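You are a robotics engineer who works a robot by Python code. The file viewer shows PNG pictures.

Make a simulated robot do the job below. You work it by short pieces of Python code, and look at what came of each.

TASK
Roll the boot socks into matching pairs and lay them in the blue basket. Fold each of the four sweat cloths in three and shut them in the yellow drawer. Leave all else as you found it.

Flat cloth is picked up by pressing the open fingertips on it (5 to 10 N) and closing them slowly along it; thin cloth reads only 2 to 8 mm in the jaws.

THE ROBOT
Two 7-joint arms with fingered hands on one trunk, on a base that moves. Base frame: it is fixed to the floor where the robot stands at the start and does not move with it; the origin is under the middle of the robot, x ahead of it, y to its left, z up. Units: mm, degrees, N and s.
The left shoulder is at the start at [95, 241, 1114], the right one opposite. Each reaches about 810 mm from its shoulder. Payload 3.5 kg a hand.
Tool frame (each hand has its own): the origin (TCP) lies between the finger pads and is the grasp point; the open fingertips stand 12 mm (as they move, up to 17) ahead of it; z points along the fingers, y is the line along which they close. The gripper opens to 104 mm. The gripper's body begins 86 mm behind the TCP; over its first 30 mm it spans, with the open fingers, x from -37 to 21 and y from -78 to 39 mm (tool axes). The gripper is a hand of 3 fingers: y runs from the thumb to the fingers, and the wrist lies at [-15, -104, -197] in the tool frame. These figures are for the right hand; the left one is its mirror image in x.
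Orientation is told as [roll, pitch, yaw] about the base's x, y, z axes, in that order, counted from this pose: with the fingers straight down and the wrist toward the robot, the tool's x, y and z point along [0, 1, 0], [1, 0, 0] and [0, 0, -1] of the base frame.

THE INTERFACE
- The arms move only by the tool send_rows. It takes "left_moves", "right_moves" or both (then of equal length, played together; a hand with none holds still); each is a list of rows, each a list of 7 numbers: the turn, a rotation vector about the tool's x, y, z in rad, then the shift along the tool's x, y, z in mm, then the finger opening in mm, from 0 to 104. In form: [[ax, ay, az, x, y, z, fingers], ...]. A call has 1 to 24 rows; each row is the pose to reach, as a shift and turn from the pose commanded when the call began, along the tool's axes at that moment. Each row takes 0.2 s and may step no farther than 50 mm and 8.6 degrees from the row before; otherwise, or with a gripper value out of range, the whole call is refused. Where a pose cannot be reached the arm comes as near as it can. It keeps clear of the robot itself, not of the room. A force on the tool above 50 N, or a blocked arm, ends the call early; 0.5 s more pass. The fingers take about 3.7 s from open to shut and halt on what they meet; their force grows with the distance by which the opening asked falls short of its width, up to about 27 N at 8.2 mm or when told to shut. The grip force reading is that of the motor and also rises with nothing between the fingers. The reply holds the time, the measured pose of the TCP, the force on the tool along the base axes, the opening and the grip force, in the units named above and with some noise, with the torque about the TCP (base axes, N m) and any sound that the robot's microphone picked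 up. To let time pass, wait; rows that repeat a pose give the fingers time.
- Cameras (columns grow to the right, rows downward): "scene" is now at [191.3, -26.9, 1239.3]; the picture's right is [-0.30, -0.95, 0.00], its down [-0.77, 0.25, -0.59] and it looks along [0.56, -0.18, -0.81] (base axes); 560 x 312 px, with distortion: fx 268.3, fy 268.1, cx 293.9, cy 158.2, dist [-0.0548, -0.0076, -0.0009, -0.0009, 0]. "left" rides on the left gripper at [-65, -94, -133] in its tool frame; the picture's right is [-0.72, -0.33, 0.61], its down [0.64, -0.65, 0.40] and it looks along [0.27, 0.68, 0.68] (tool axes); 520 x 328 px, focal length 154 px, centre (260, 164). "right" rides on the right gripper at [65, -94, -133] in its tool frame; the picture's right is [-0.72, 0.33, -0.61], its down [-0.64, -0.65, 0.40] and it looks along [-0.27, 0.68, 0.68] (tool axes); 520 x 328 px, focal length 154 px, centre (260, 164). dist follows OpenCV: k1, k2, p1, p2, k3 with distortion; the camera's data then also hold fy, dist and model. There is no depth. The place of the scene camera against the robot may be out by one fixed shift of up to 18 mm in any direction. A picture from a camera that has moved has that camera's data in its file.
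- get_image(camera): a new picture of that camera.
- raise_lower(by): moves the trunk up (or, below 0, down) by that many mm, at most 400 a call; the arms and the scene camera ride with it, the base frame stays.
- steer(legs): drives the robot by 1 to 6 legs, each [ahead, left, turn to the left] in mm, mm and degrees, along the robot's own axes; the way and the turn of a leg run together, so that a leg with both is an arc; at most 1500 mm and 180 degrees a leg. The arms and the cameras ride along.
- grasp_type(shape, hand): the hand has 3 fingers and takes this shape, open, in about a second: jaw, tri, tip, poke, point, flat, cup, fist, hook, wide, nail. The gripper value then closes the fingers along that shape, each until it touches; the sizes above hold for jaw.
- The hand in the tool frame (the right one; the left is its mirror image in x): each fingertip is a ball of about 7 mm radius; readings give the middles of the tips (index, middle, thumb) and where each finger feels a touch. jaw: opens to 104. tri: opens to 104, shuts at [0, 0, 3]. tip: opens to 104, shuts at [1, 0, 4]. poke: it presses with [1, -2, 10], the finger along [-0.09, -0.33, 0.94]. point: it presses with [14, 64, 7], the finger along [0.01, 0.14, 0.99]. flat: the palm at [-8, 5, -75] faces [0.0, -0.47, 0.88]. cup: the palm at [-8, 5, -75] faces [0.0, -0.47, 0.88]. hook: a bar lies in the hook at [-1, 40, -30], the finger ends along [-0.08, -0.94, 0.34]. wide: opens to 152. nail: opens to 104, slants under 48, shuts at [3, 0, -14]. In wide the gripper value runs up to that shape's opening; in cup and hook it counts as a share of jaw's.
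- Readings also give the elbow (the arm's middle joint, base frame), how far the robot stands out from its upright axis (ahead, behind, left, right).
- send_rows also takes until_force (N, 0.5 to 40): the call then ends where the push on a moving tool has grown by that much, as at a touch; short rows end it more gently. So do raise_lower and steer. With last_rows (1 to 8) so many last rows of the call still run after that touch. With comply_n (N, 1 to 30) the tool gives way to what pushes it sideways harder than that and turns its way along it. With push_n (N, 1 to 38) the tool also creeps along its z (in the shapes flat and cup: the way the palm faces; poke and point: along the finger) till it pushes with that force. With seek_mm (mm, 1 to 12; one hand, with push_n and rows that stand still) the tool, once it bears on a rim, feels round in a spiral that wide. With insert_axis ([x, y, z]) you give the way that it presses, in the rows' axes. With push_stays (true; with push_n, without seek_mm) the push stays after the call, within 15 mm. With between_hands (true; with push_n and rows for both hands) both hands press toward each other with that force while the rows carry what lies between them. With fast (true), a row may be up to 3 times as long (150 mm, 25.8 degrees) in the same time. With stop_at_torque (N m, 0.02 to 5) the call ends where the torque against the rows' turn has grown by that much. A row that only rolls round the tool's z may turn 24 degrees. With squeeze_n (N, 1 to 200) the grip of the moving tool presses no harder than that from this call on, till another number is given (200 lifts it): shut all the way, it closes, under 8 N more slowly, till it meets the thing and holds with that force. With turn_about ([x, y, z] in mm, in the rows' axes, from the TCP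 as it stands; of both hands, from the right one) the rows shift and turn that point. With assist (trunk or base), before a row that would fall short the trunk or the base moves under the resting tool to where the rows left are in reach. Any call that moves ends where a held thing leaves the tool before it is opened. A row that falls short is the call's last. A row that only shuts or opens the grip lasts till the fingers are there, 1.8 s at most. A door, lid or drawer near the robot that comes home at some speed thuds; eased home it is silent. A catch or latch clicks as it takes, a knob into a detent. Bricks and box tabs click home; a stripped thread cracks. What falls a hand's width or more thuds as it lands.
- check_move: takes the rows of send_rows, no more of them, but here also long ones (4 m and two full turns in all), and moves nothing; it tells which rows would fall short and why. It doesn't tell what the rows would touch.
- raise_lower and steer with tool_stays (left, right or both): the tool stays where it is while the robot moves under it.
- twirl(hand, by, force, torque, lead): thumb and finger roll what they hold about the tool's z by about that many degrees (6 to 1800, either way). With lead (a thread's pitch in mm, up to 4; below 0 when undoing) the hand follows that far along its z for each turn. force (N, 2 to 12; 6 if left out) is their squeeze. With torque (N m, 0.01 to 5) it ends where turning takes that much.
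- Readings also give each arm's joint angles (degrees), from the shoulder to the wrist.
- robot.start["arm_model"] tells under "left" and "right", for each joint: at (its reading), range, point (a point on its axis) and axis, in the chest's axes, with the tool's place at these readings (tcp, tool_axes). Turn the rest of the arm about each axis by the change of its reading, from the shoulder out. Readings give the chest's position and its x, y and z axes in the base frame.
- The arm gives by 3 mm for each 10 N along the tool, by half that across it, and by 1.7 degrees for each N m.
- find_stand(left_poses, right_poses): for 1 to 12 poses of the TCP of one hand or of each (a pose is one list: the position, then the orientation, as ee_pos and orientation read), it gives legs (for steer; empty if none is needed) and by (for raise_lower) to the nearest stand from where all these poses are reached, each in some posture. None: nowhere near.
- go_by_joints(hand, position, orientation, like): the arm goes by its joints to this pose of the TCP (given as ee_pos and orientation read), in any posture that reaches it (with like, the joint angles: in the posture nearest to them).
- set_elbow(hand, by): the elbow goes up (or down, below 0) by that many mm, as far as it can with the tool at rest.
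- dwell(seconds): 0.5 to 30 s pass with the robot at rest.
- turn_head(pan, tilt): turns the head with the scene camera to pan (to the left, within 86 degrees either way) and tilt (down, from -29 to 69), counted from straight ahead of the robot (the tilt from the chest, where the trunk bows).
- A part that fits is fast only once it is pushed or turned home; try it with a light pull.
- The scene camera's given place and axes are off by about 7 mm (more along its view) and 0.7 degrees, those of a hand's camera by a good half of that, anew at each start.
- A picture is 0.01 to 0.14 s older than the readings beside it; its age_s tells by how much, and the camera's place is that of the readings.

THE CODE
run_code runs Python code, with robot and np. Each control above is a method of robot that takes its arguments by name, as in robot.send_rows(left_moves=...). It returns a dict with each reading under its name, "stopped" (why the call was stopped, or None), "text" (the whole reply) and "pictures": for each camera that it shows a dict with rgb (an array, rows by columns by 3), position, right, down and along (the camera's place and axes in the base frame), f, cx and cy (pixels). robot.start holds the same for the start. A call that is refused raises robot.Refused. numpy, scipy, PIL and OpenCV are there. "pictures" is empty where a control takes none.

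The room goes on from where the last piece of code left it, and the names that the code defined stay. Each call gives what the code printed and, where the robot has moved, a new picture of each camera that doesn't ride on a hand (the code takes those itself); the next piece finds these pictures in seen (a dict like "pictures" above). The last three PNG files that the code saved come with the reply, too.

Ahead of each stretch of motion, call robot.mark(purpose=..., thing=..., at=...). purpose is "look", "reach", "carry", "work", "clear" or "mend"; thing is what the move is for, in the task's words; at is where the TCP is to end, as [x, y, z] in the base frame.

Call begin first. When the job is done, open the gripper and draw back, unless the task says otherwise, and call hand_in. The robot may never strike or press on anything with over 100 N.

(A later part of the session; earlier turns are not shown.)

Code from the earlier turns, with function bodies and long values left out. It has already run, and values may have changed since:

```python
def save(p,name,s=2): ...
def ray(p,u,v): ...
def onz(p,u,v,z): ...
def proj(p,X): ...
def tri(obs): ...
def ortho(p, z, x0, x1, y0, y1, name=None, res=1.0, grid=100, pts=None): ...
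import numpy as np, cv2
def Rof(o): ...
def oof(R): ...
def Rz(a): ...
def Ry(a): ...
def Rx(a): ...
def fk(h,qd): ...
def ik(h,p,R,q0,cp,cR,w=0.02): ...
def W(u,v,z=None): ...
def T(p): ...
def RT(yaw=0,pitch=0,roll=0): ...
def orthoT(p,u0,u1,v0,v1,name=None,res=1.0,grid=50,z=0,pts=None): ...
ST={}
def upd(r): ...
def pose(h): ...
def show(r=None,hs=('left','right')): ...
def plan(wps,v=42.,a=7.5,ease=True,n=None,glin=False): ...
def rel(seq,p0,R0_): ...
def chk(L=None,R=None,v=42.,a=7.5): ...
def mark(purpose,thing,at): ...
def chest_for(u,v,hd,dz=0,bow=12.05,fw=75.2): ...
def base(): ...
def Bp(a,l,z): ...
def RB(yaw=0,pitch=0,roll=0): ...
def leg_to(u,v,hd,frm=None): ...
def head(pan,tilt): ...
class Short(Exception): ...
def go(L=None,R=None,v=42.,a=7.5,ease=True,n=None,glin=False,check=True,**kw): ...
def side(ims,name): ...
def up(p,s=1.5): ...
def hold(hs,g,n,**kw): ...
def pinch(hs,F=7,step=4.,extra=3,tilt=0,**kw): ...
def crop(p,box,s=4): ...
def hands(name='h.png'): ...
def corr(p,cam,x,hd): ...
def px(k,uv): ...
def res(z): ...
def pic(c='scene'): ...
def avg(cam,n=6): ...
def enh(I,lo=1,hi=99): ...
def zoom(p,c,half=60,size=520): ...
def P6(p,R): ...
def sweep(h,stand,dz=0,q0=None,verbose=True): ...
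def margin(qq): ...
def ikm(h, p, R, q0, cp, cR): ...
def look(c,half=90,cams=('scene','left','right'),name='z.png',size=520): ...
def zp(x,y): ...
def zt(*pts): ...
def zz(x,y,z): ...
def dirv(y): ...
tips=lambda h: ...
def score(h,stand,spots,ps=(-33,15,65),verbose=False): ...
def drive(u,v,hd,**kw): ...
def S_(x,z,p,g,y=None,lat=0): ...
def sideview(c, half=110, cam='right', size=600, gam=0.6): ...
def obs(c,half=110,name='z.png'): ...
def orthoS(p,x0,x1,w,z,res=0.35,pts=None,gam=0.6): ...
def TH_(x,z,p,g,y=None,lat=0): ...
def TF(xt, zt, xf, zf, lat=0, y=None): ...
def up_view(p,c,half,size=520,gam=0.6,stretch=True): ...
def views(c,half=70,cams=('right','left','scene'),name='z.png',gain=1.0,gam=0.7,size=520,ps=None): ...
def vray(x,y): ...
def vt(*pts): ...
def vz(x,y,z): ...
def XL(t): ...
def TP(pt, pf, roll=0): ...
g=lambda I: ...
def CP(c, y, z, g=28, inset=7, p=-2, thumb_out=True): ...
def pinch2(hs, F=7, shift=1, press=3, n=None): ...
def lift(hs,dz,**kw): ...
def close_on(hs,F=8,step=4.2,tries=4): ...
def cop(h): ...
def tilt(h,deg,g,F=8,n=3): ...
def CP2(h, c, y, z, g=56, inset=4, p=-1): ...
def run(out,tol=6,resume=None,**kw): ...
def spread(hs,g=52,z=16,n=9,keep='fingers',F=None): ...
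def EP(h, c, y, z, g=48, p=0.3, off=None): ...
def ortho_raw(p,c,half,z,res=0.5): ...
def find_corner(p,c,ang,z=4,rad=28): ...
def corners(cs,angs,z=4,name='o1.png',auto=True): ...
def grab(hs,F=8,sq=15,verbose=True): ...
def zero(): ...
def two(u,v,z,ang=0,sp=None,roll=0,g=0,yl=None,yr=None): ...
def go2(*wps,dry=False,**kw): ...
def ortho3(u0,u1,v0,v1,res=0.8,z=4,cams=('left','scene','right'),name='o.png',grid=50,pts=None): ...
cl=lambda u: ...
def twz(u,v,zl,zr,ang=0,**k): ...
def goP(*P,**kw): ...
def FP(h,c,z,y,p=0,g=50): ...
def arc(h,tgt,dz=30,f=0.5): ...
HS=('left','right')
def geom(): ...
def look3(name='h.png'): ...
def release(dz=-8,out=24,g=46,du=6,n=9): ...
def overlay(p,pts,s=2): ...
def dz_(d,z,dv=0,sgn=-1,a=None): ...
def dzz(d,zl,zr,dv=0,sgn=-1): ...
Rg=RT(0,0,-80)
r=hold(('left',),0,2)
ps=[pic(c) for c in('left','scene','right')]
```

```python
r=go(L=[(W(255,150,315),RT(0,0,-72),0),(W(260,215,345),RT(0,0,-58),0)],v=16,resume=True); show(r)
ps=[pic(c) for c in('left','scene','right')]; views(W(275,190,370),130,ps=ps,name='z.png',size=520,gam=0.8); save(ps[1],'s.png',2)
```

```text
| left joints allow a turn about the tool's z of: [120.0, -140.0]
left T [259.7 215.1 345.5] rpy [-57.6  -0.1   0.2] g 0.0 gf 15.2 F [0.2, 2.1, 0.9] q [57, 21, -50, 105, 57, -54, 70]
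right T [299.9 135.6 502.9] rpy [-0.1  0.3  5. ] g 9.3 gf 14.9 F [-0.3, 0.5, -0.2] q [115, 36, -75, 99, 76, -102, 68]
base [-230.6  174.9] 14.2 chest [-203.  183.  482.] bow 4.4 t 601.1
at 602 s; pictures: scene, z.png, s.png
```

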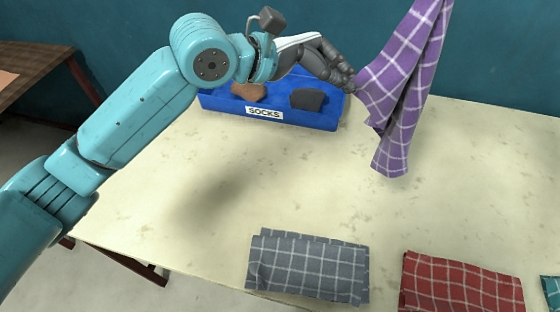

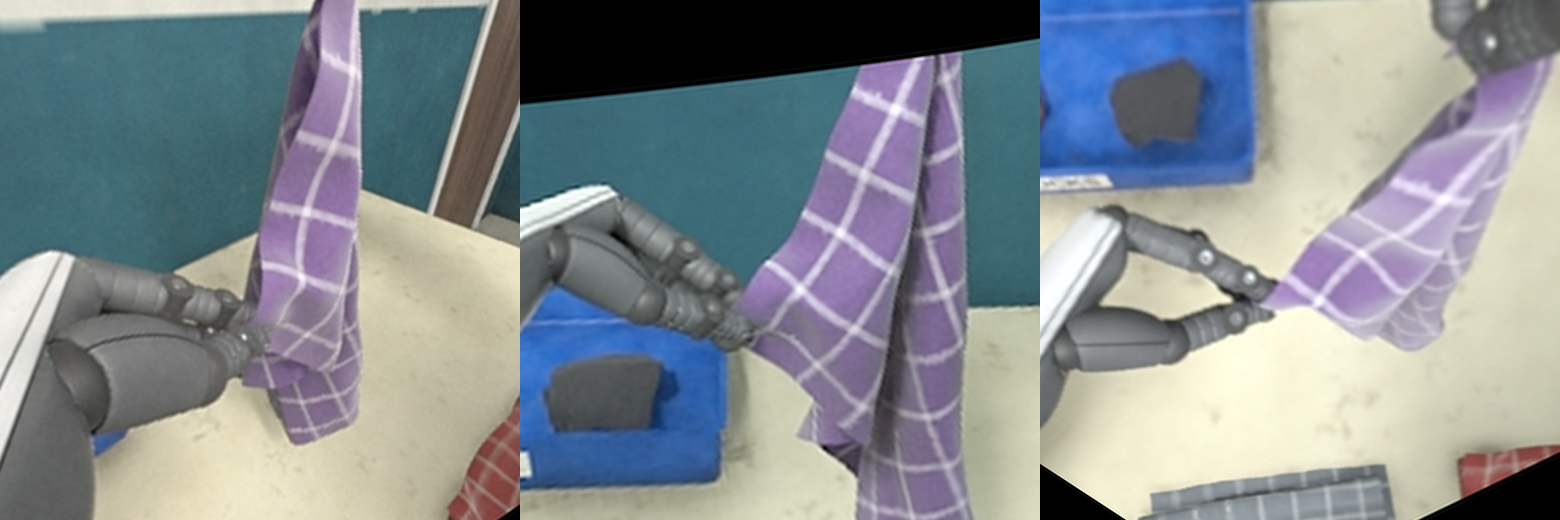

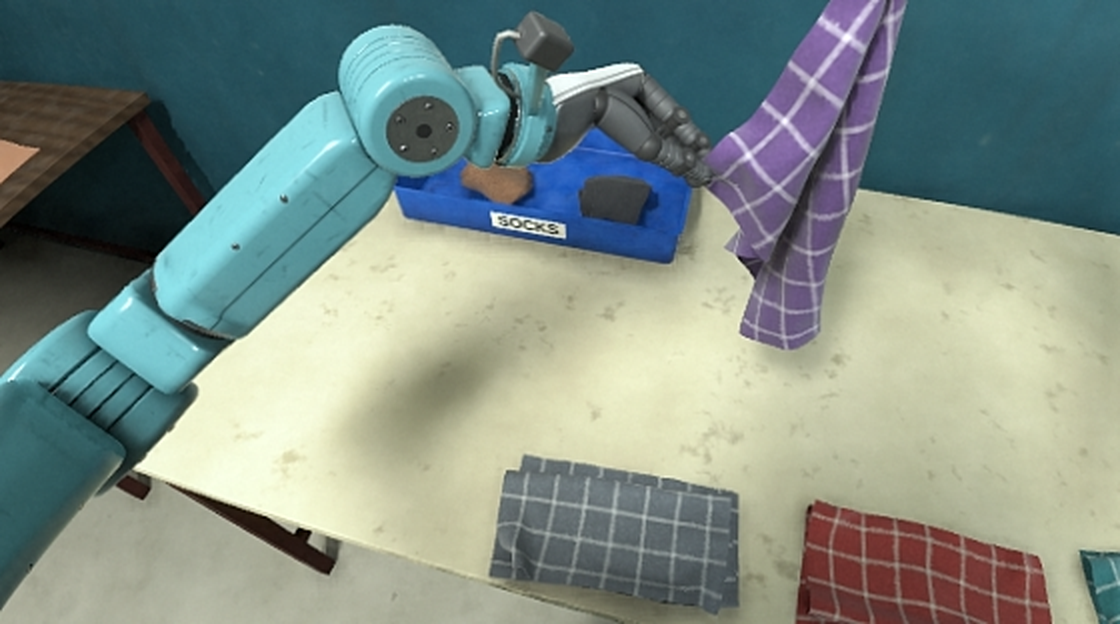

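```python
L=[(W(255,265,385),RT(3,0,-45),0),(W(250,305,430),RT(5,0,-30),0)]
R=[(W(292,125,470),RT(-12,0.3),0),(W(282,112,432),RT(-32,0.3),0)]
mark('work','purple sweat cloth',R[-1][0])
r=go(L=L,R=R,v=16,a=5,resume=True); show(r)
r=head(0,42)
ps=look3()
```

```text
| left joints allow a turn about the tool's z of: [140.0, -120.0]
  | right joints allow a turn about the tool's z of: [90.0, -190.0]
left T [250.  304.8 430. ] rpy [-29.8   0.3   5. ] g 0.0 gf 15.0 F [0.7, 0.7, 0.3] q [81, 25, -51, 106, 64, -85, 70]
right T [282.5 111.7 432.1] rpy [  0.3   0.2 -32.1] g 9.3 gf 15.1 F [-0.1, 0.5, 0.4] q [129, 32, -105, 105, 86, -102, 113]
base [-230.6  174.8] 14.2 chest [-203.  182.  482.] bow 4.4 t 604.7
at 608 s; pictures: scene, h.png, s.png
```

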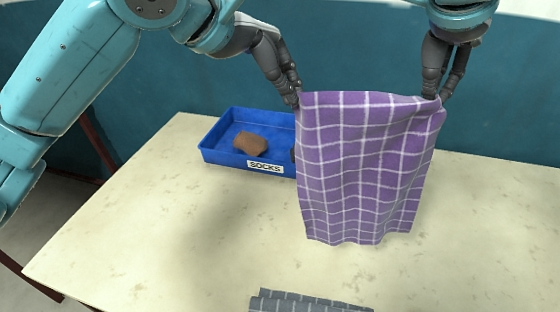

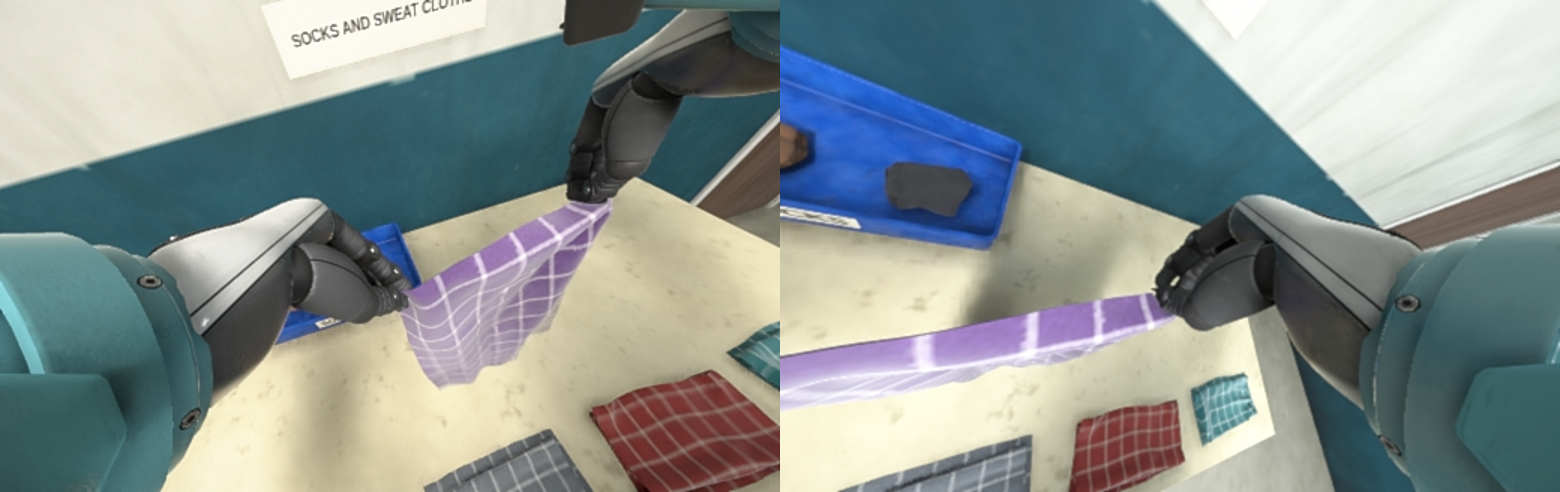

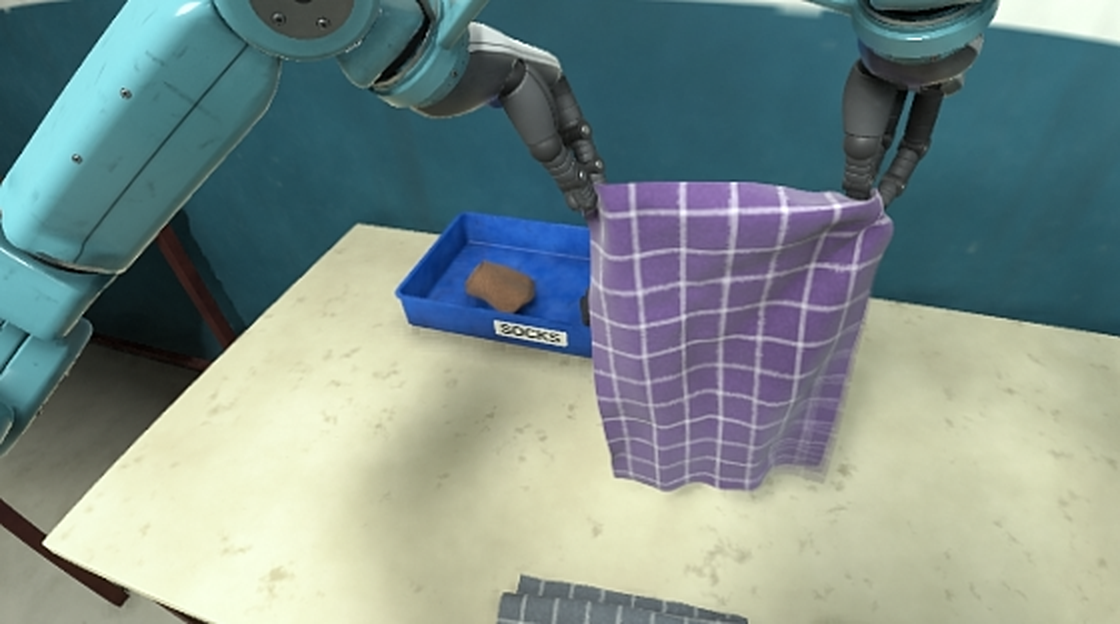

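```python
mark('carry','purple sweat cloth',W(145,340,432))
r=drive(-350,545,0); head(0,52); show(r)
m,ang,sp,a1,a2,ten=geom(); print(m,ang,sp)
RR={h:Rz(-ang)@pose(h)[1] for h in HS}; SP=198.
def two2(u,v,zl,zr=None,ang=0,sp=None,ex=None):
    zr=zl if zr is None else zr; s=np.sqrt((sp or SP)**2-(zl-zr)**2); d=dirv(ang+90); c=np.array([u,v])
    return (W(*(c+d*s/2),zl),Rz(ang)@RR['left'],0),(W(*(c-d*s/2),zr),Rz(ang)@RR['right'],0)
P=[two2(20,470,415),two2(45,495,383),two2(100,540,345),two2(190,555,290)]
print(chk(L=[p[0] for p in P],R=[p[1] for p in P])[:400])
cp=np.array(ST['chest position']); cRm=np.array(ST['chest axes']).T
for PP in P+[two2(60,550,130),two2(180,550,40)]:
    print([ (lambda x:(x[0].round().tolist(),round(x[1],1)))(ikm(h,PP[i][0],PP[i][1],np.array(ST[h+'_joint angles']),cp,cRm)) for i,h in enumerate(HS)])
ps=[pic('scene')]; save(ps[0],'s.png',2)
```

```text
left T [147.1 553.4 429.8] rpy [-29.9   0.3  -9.3] g 0.0 gf 14.7 F [0.9, 1.1, 0.2] q [81, 25, -51, 106, 64, -85, 70]
right T [130.2 358.3 431.9] rpy [  0.2   0.2 -46.3] g 9.3 gf 14.9 F [0.0, 0.3, -0.2] q [129, 32, -105, 106, 86, -102, 113]
base [-346.5  547.5] -0.3 chest [-322.  547.  482.] bow 4.4 t 612.0
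[138.6 455.9 430.9] -4.95754664488075 195.80832464428067
every row is in reach
left fingertips at the last pose, as now bent (base frame): [[863.0, 618.0, 1088.0], [863.0, 636.0, 1079.0], [860.0, 627.0, 1084.0]]
right fingertips at the last pose, as now bent (base frame): [[850.0, 428.0, 1084.0], [838.0, 416.0, 1085.0], [838.0, 432.0, 1087.0]]
[([87.0, 35.0, -58.0, 137.0, 66.0, -90.0, 101.0], np.float64(0.0)), ([147.0, 33.0, -114.0, 131.0, 99.0, -93.0, 127.0], np.float64(0.0))]
[([76.0, 40.0, -54.0, 136.0, 61.0, -88.0, 92.0], np.float64(0.0)), ([140.0, 27.0, -115.0, 126.0, 94.0, -91.0, 131.0], np.float64(0.0))]
[([61.0, 43.0, -44.0, 127.0, 58.0, -81.0, 73.0], np.float64(0.0)), ([128.0, 17.0, -114.0, 112.0, 87.0, -90.0, 129.0], np.float64(0.0))]
[([61.0, 40.0, -50.0, 105.0, 58.0, -67.0, 58.0], np.float64(0.0)), ([112.0, 12.0, -113.0, 89.0, 75.0, -88.0, 118.0], np.float64(0.0))]
[([33.0, 50.0, -58.0, 123.0, 28.0, -51.0, 75.0], np.float64(0.0)), ([95.0, 12.0, -122.0, 112.0, 57.0, -92.0, 149.0], np.float64(0.0))]
[([40.0, 32.0, -59.0, 82.0, 44.0, -34.0, 48.0], np.float64(0.0)), ([82.0, 5.0, -122.0, 71.0, 52.0, -74.0, 128.0], np.float64(0.0))]
at 613 s; pictures: scene, s.png
```

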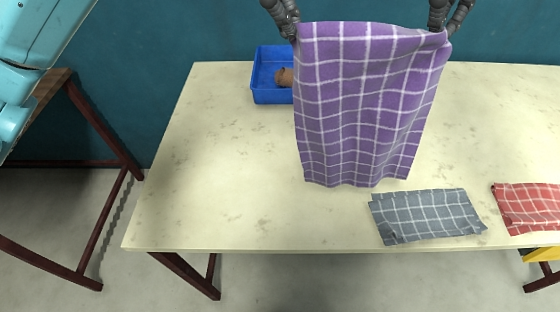

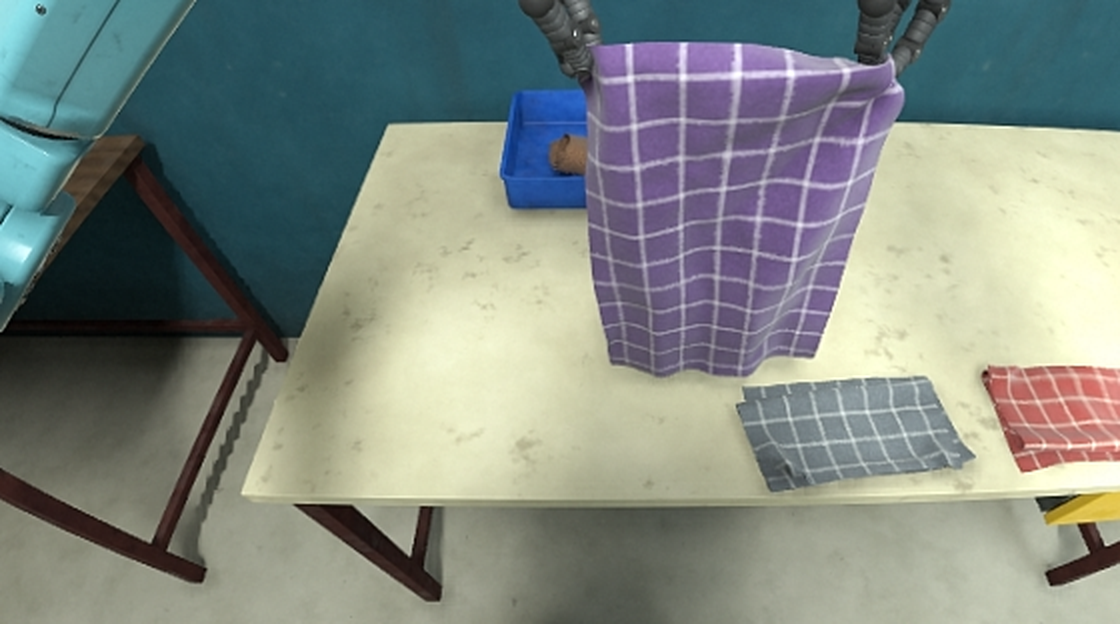

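```python
P=[two2(75,510,425,ang=-2),two2(22,535,412),two2(45,558,383),two2(100,592,348),two2(180,598,295)]
for PP in P[1:]+[two2(60,595,130),two2(180,595,40)]:
    print([ (lambda x:(x[0].round().tolist(),round(x[1],1)))(ikm(h,PP[i][0],PP[i][1],np.array(ST[h+'_joint angles']),cp,cRm)) for i,h in enumerate(HS)])
mark('work','purple sweat cloth',P[-1][1][0])
r=goP(*P,v=20,resume=True); show(r)
ps=ortho3(-40,300,400,780,res=0.7,z=4); save(ps[1],'s.png',2)
```

```text
[([79.0, 48.0, -47.0, 141.0, 72.0, -87.0, 91.0], np.float64(0.0)), ([145.0, 19.0, -111.0, 123.0, 103.0, -91.0, 133.0], np.float64(0.0))]
[([70.0, 53.0, -46.0, 138.0, 69.0, -81.0, 83.0], np.float64(0.0)), ([138.0, 15.0, -112.0, 118.0, 98.0, -91.0, 135.0], np.float64(0.0))]
[([57.0, 52.0, -38.0, 127.0, 66.0, -77.0, 67.0], np.float64(0.0)), ([128.0, 8.0, -113.0, 104.0, 91.0, -90.0, 130.0], np.float64(0.0))]
[([58.0, 46.0, -45.0, 108.0, 63.0, -67.0, 54.0], np.float64(0.0)), ([112.0, 5.0, -111.0, 85.0, 77.0, -90.0, 120.0], np.float64(0.0))]
[([31.0, 58.0, -56.0, 123.0, 33.0, -44.0, 72.0], np.float64(0.0)), ([95.0, 3.0, -121.0, 105.0, 62.0, -92.0, 150.0], np.float64(0.0))]
[([39.0, 38.0, -58.0, 82.0, 53.0, -31.0, 41.0], np.float64(0.0)), ([77.0, -1.0, -116.0, 63.0, 50.0, -77.0, 124.0], np.float64(0.0))]
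  | left joints allow a turn about the tool's z of: [130.0, -150.0]
  | right joints allow a turn about the tool's z of: [60.0, -170.0]
left T [180.4 696.6 295.3] rpy [-30.    0.1  -4.3] g 0.0 gf 15.2 F [0.4, 0.5, 0.1] q [57, 46, -45, 108, 62, -67, 54]
right T [180.1 498.8 295.2] rpy [  0.1   0.2 -41.5] g 9.3 gf 14.7 F [0.1, 0.5, 0.0] q [116, 4, -116, 85, 81, -86, 120]
base [-346.5  547.5] -0.3 chest [-322.  547.  483.] bow 4.3 t 617.9
at 619 s; pictures: scene, o.png, s.png
```

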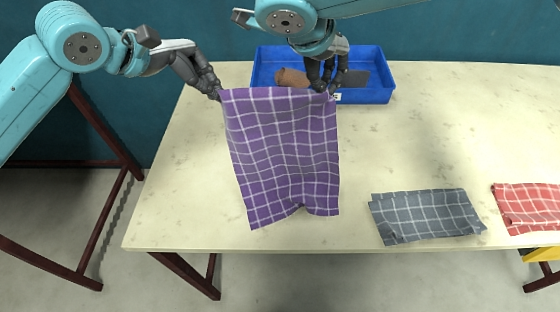

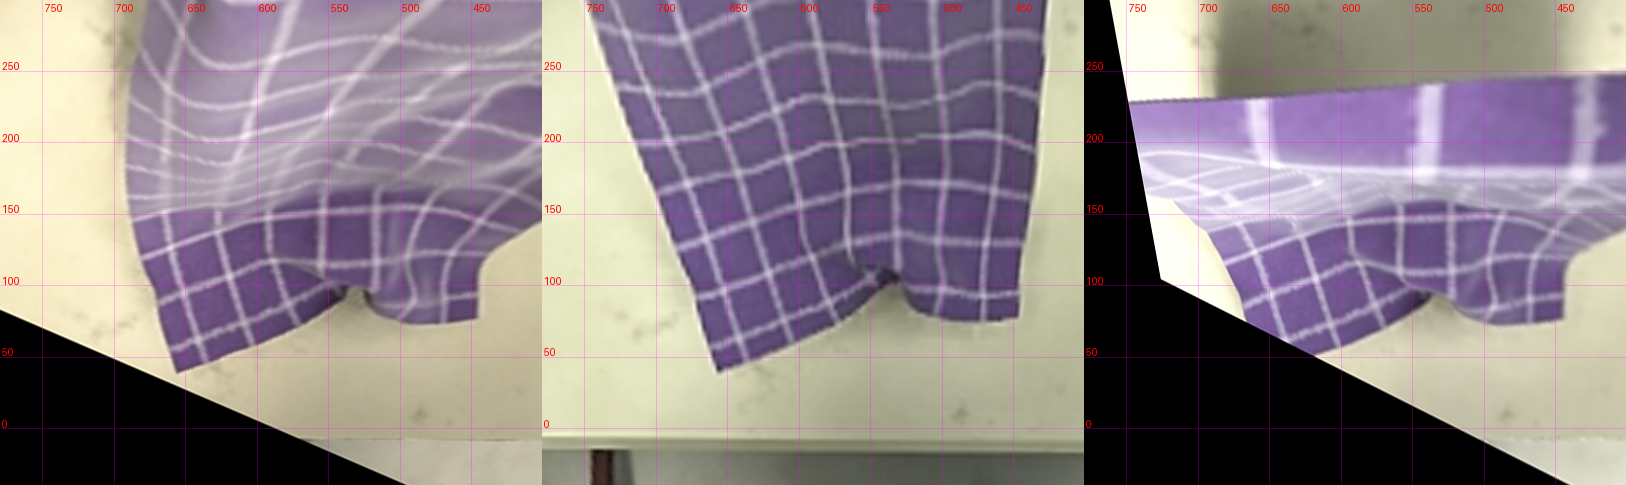

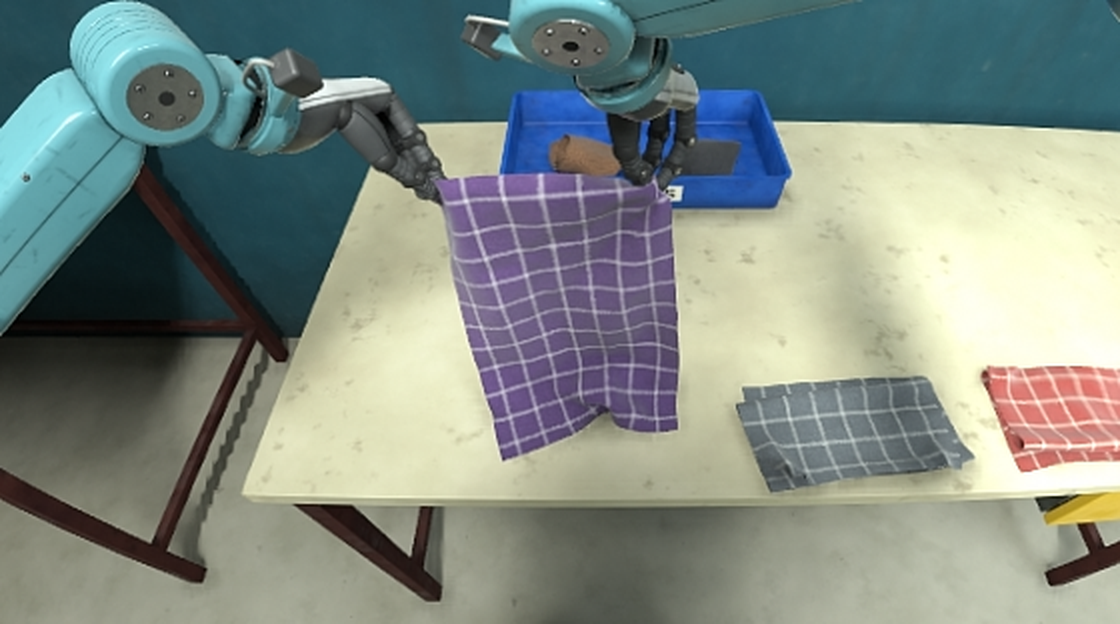

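```python
P=[two2(215,592,305,290,ang=-5),two2(265,585,280,268,ang=-6)]
r=goP(*P,v=14,resume=True); show(r)
ps=ortho3(0,340,400,780,res=0.7,z=4); save(ps[1],'s.png',2)
```

```text
| left joints allow a turn about the tool's z of: [50.0, -90.0]
  | right joints allow a turn about the tool's z of: [20.0, -130.0]
left T [276.  682.9 279.8] rpy [-29.8   0.1 -10.5] g 0.0 gf 14.8 F [0.4, 0.8, -0.5] q [67, 31, -48, 74, 71, -62, 28]
right T [254.2 487.  268.8] rpy [  0.2   0.1 -47.1] g 9.3 gf 15.5 F [-0.5, 0.4, 0.2] q [105, -2, -113, 58, 76, -86, 108]
base [-346.5  547.5] -0.3 chest [-322.  547.  483.] bow 4.3 t 620.8
at 621 s; pictures: scene, o.png, s.png
```

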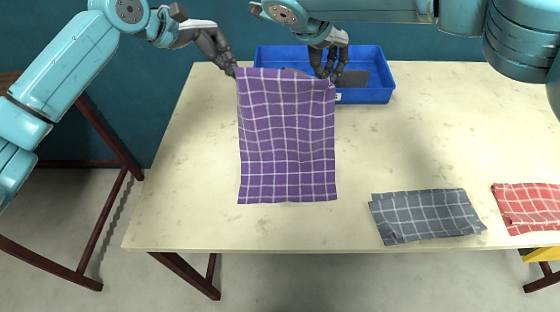

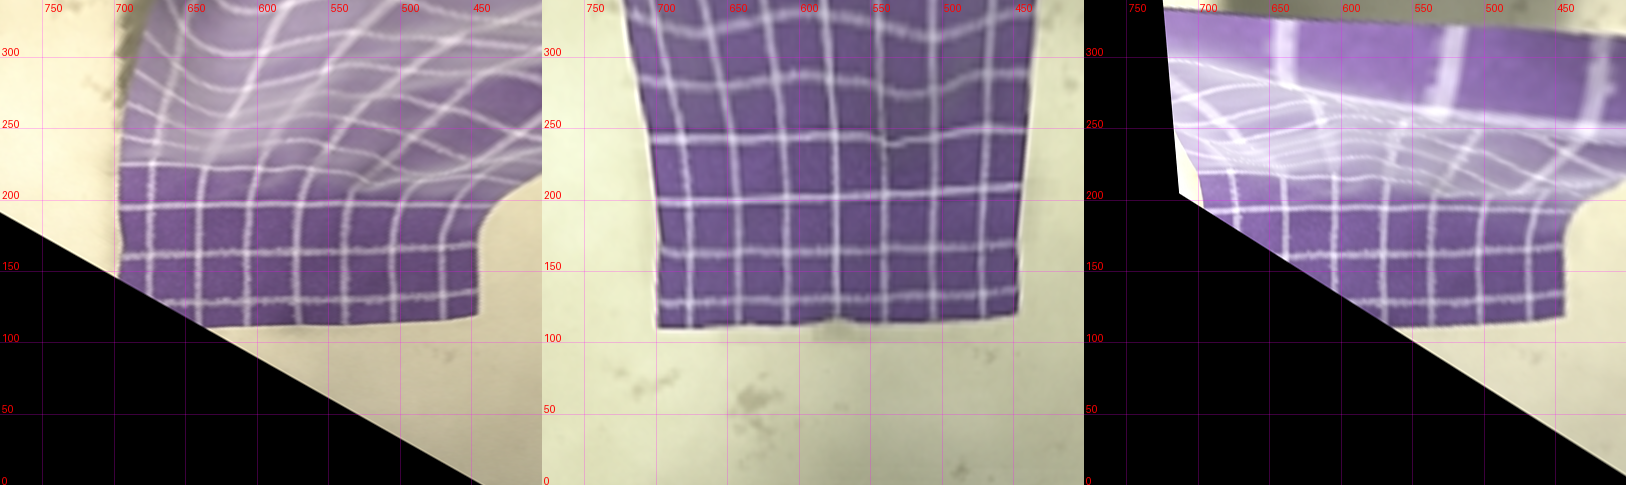

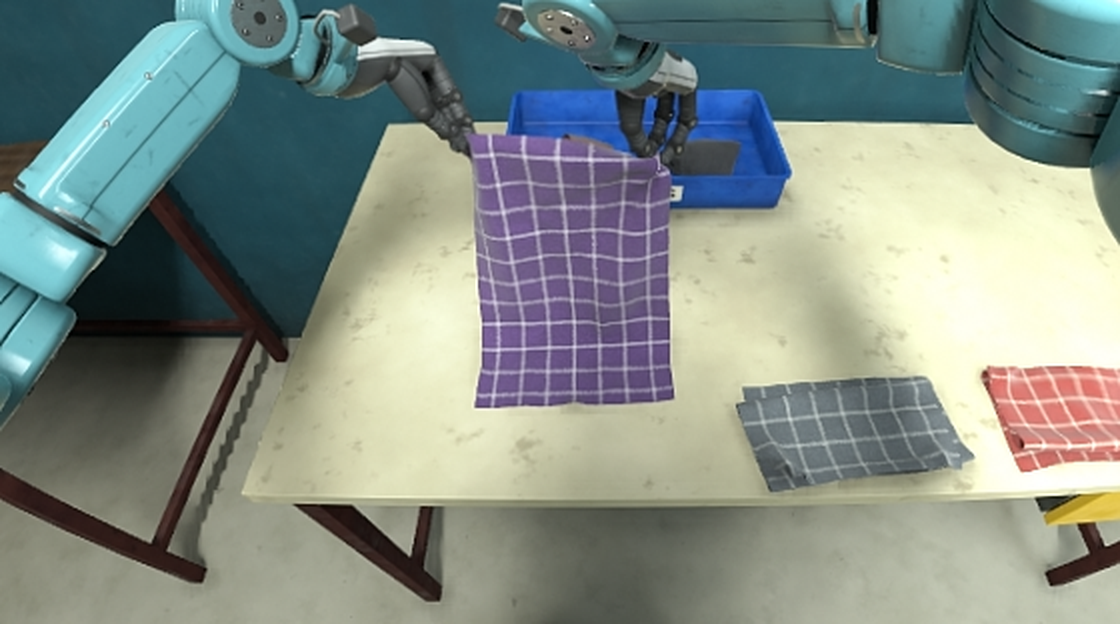

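```python
F0=np.array([113.5,591.]); an=2.0
def dd(dl,zl,dr,zr,dv=0):
    s=np.sqrt(SP**2-(dl-dr)**2-(zl-zr)**2); e,n_=dirv(an),dirv(an+90)
    return (W(*(F0+dl*e+(dv+s/2)*n_),zl),Rz(-2)@RR['left'],0),(W(*(F0+dr*e+(dv-s/2)*n_),zr),Rz(-2)@RR['right'],0)
P=[dd(138,268,140,243),dd(70,232,72,196),dd(10,178,14,142)]
mark('work','purple sweat cloth',P[-1][1][0])
r=goP(*P,v=18,resume=True); show(r)
ps=ortho3(0,340,400,780,res=0.7,z=8); look3()
```

```text
| left joints allow a turn about the tool's z of: [190.0, -130.0]
  | right joints allow a turn about the tool's z of: [90.0, -100.0]
left T [118.8 689.1 179.1] rpy [-29.9   0.9  -6.3] g 0.0 gf 14.9 F [1.0, 1.1, 0.7] q [39, 51, -48, 115, 50, -53, 56]
right T [131.4 495.4 141.1] rpy [  0.4   0.5 -43.3] g 9.0 gf 15.3 F [0.0, 0.1, 0.3] q [91, 6, -113, 90, 59, -91, 135]
base [-346.5  547.5] -0.3 chest [-322.  547.  482.] bow 4.4 t 624.3
at 624 s; pictures: scene, o.png, h.png, s.png
```

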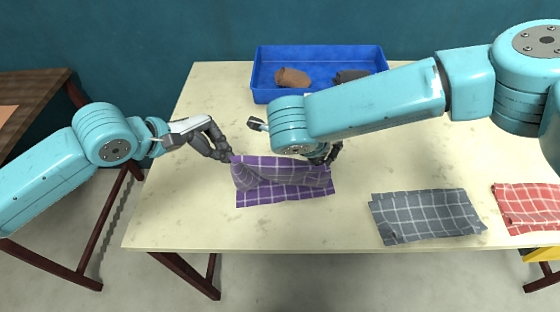

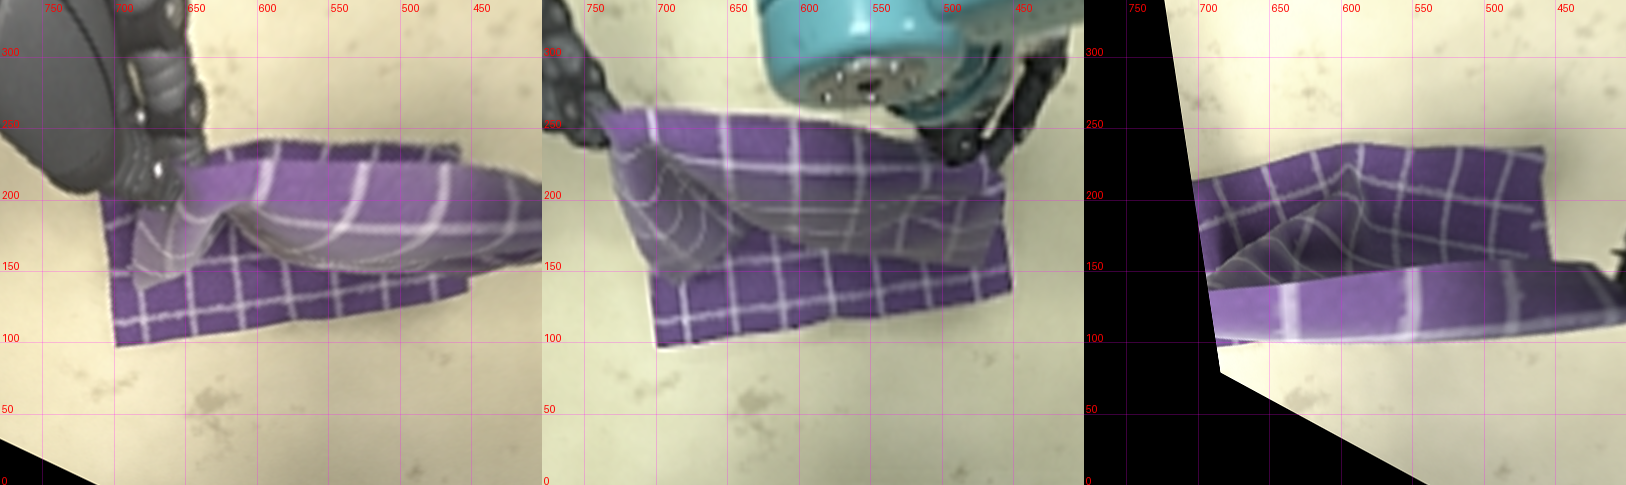

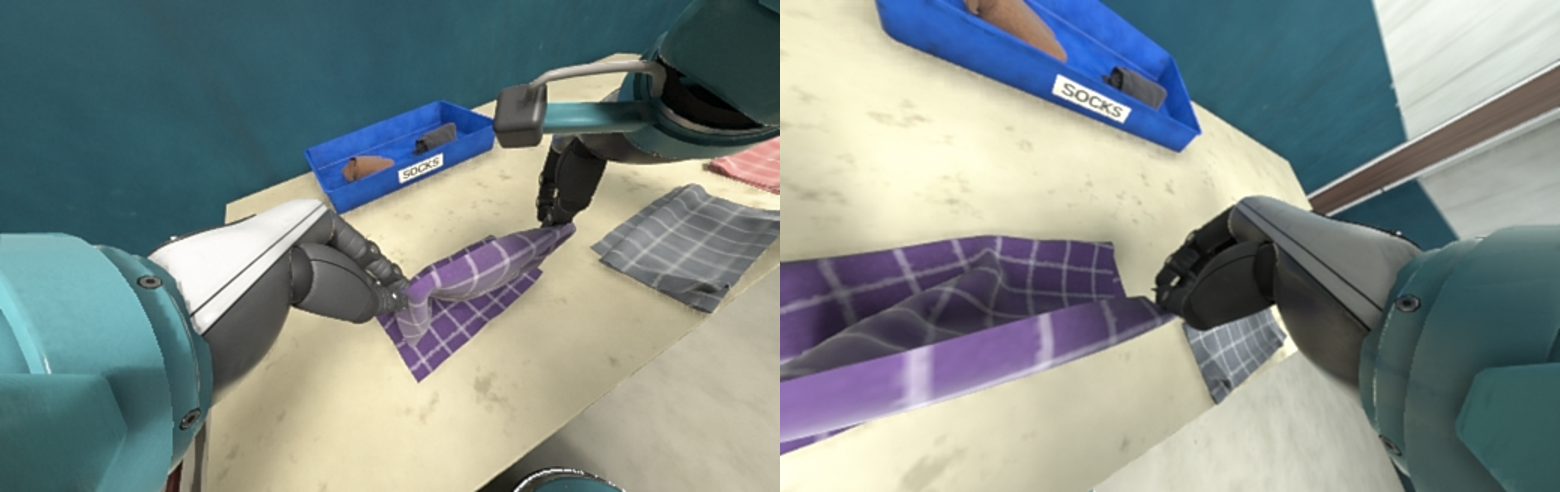

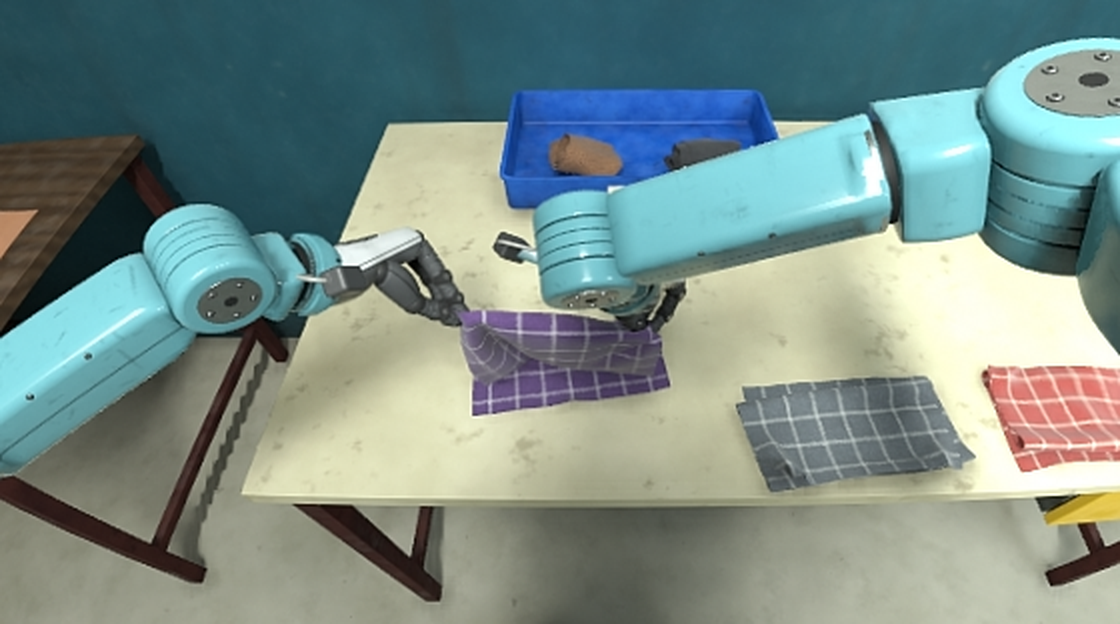

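```python
F0=np.array([113.5,594.]); an=8.0
def dd(dl,zl,dr,zr,dv=0):
    s=np.sqrt(SP**2-(dl-dr)**2-(zl-zr)**2); e,n_=dirv(an),dirv(an+90)
    return (W(*(F0+dl*e+(dv+s/2)*n_),zl),Rz(3)@RR['left'],0),(W(*(F0+dr*e+(dv-s/2)*n_),zr),Rz(3)@RR['right'],0)
P=[dd(90,240,90,210),dd(165,250,165,218)]
mark('mend','purple sweat cloth',P[-1][1][0])
r=goP(*P,v=20,resume=True)
ps=ortho3(0,340,400,780,res=0.7,z=4); save(ps[1],'s.png',2)
```

```text
at 628 s; pictures: scene, o.png, s.png
```

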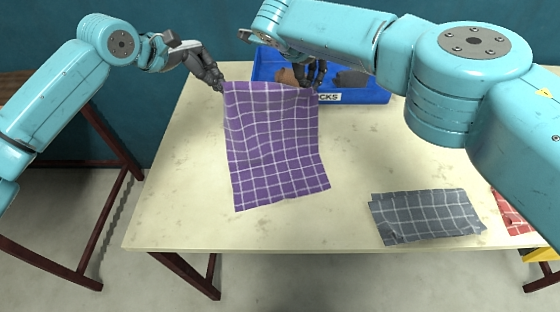

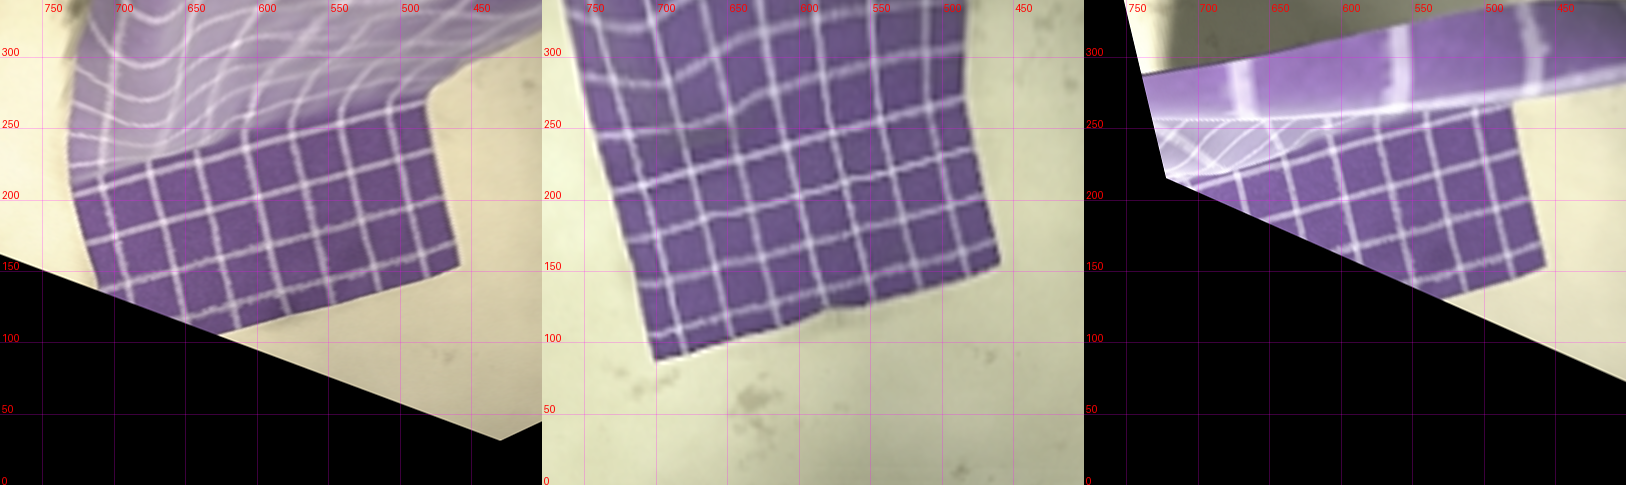

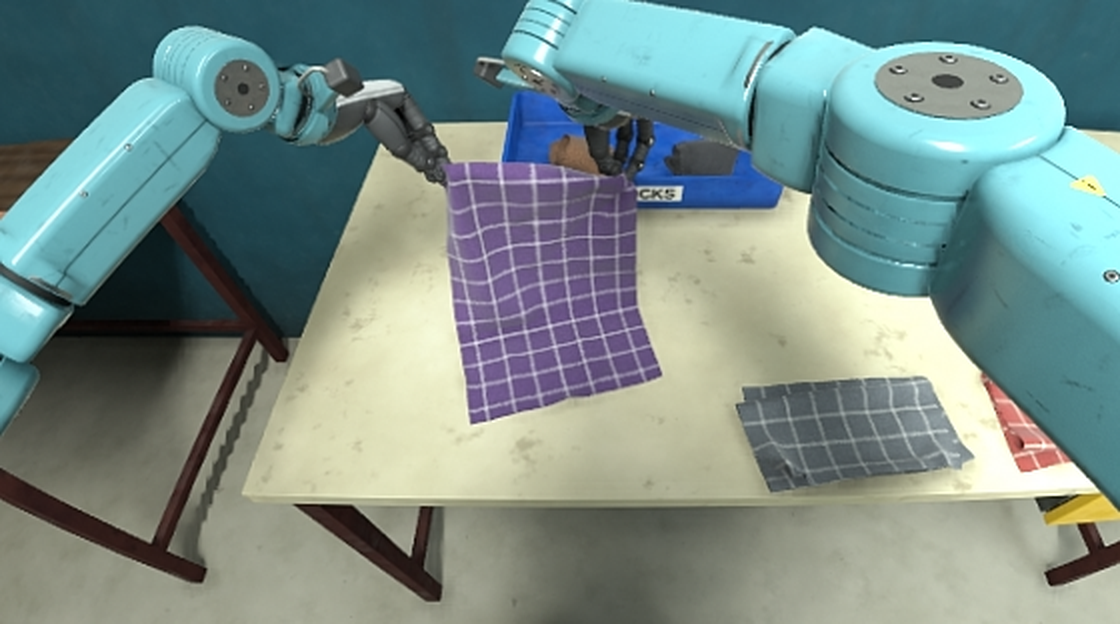

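```python
F0=np.array([115.5,596.]); an=15.5
def dd(dl,zl,dr,zr,dv=0,rz=9):
    s=np.sqrt(SP**2-(dl-dr)**2-(zl-zr)**2); e,n_=dirv(an),dirv(an+90)
    return (W(*(F0+dl*e+(dv+s/2)*n_),zl),Rz(rz)@RR['left'],0),(W(*(F0+dr*e+(dv-s/2)*n_),zr),Rz(rz)@RR['right'],0)
P=[dd(135,240,128,218,-8),dd(72,200,72,178,-3),dd(14,148,16,124,-2)]
mark('work','purple sweat cloth',P[-1][1][0])
r=goP(*P,v=16,resume=True); show(r)
ps=ortho3(0,340,400,780,res=0.7,z=8); look3()
```

```text
| left joints allow a turn about the tool's z of: [30.0, -120.0]
  | right joints allow a turn about the tool's z of: [70.0, -80.0]
left T [103.3 691.6 149. ] rpy [-29.9   0.5   4.7] g 0.0 gf 15.4 F [0.7, 0.3, 0.7] q [31, 51, -49, 121, 31, -55, 75]
right T [157.2 503.2 124.4] rpy [  0.2   0.3 -32.3] g 9.0 gf 14.9 F [-0.5, 0.2, 0.6] q [78, 9, -99, 86, 40, -92, 115]
base [-346.5  547.5] -0.3 chest [-322.  547.  482.] bow 4.4 t 631.4
at 632 s; pictures: scene, o.png, h.png, s.png
```

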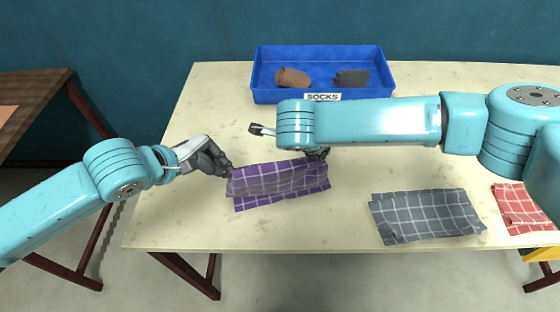

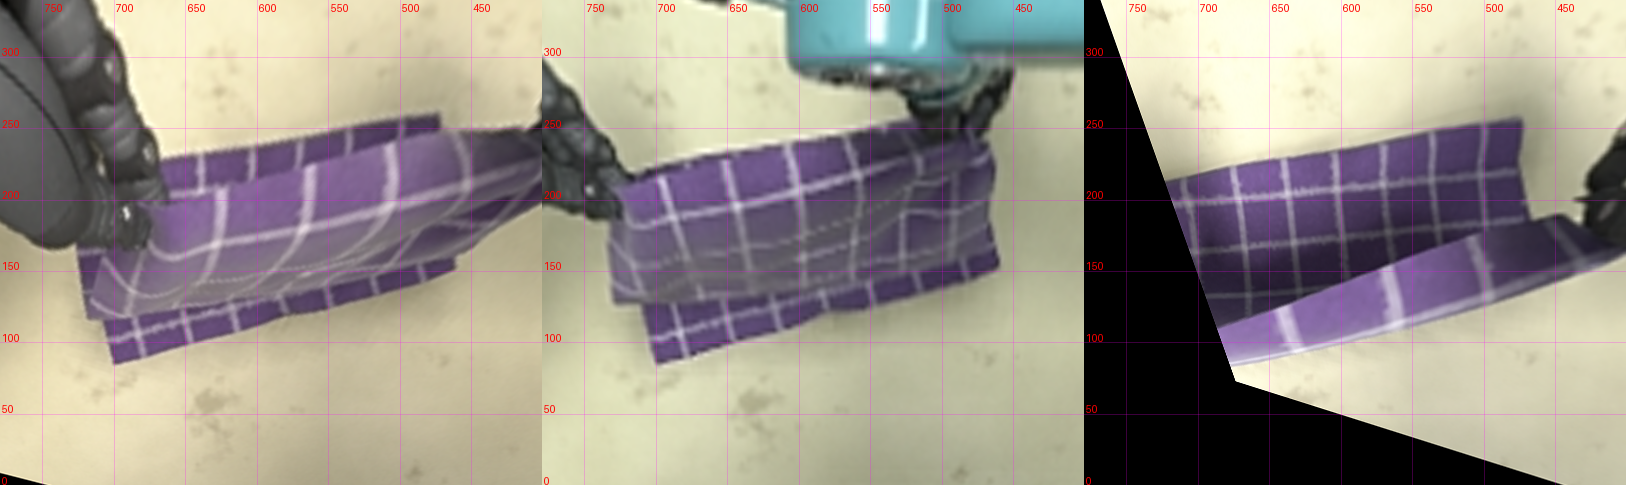

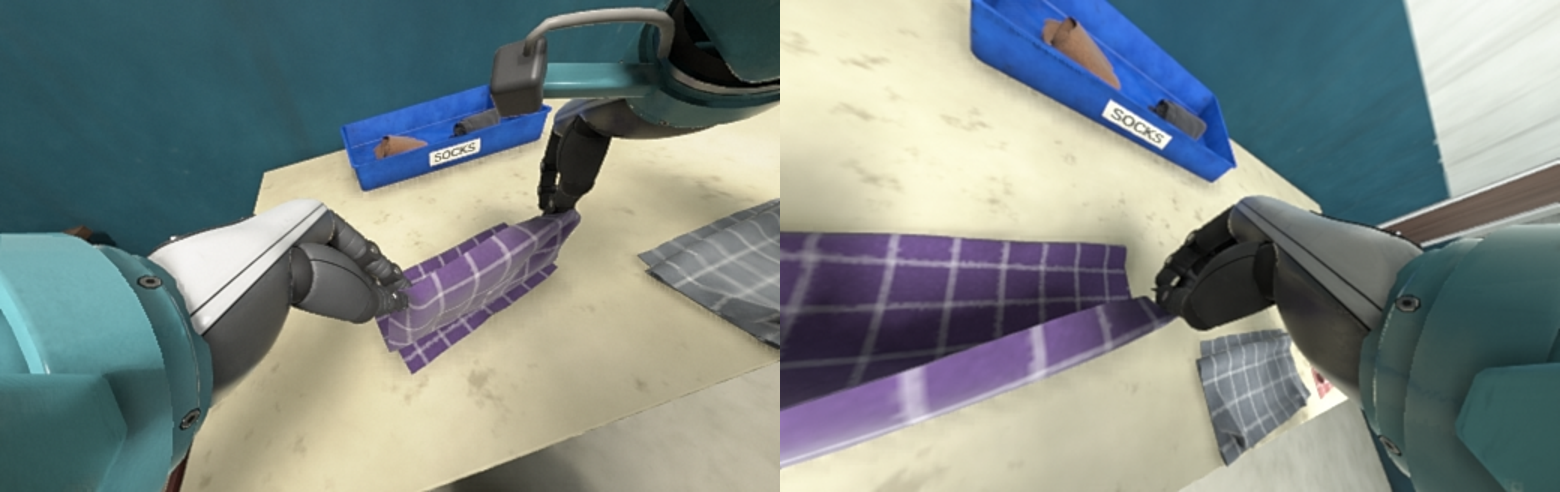

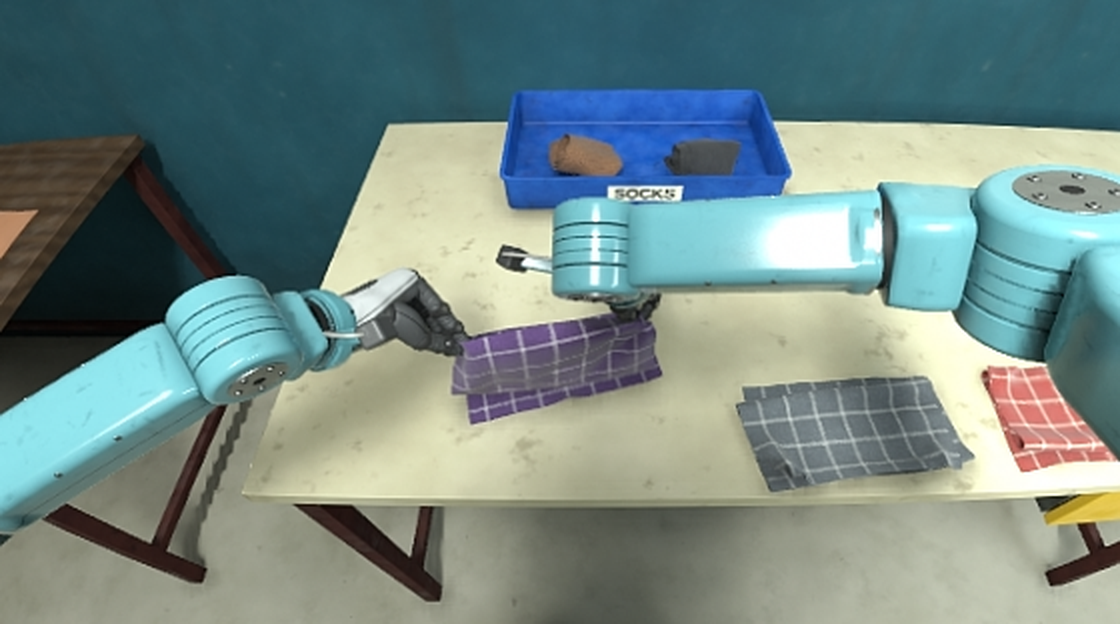

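```python
P=[dd(-6,128,-14,96,0,6),dd(8,108,-4,84,-2,6),dd(62,70,42,60,-4,6),dd(100,46,72,42,-5,6)]
mark('work','purple sweat cloth',P[-1][1][0])
r=goP(*P,v=16,resume=True); show(r)
ps=ortho3(0,340,400,780,res=0.7,z=10); look3()
```

```text
| left joints allow a turn about the tool's z of: [10.0, -120.0]
  | right joints allow a turn about the tool's z of: [20.0, -70.0]
left T [186.7 712.8  45.6] rpy [-29.9   0.5   1.9] g 0.0 gf 14.6 F [-0.1, 0.7, -0.2] q [39, 40, -57, 84, 45, -32, 52]
right T [212.6 516.1  41.9] rpy [  0.2   0.4 -35. ] g 9.0 gf 14.9 F [0.0, 0.3, 0.3] q [68, -4, -98, 51, 34, -76, 106]
base [-346.5  547.5] -0.3 chest [-322.  547.  482.] bow 4.4 t 634.7
at 635 s; pictures: scene, o.png, h.png, s.png
```

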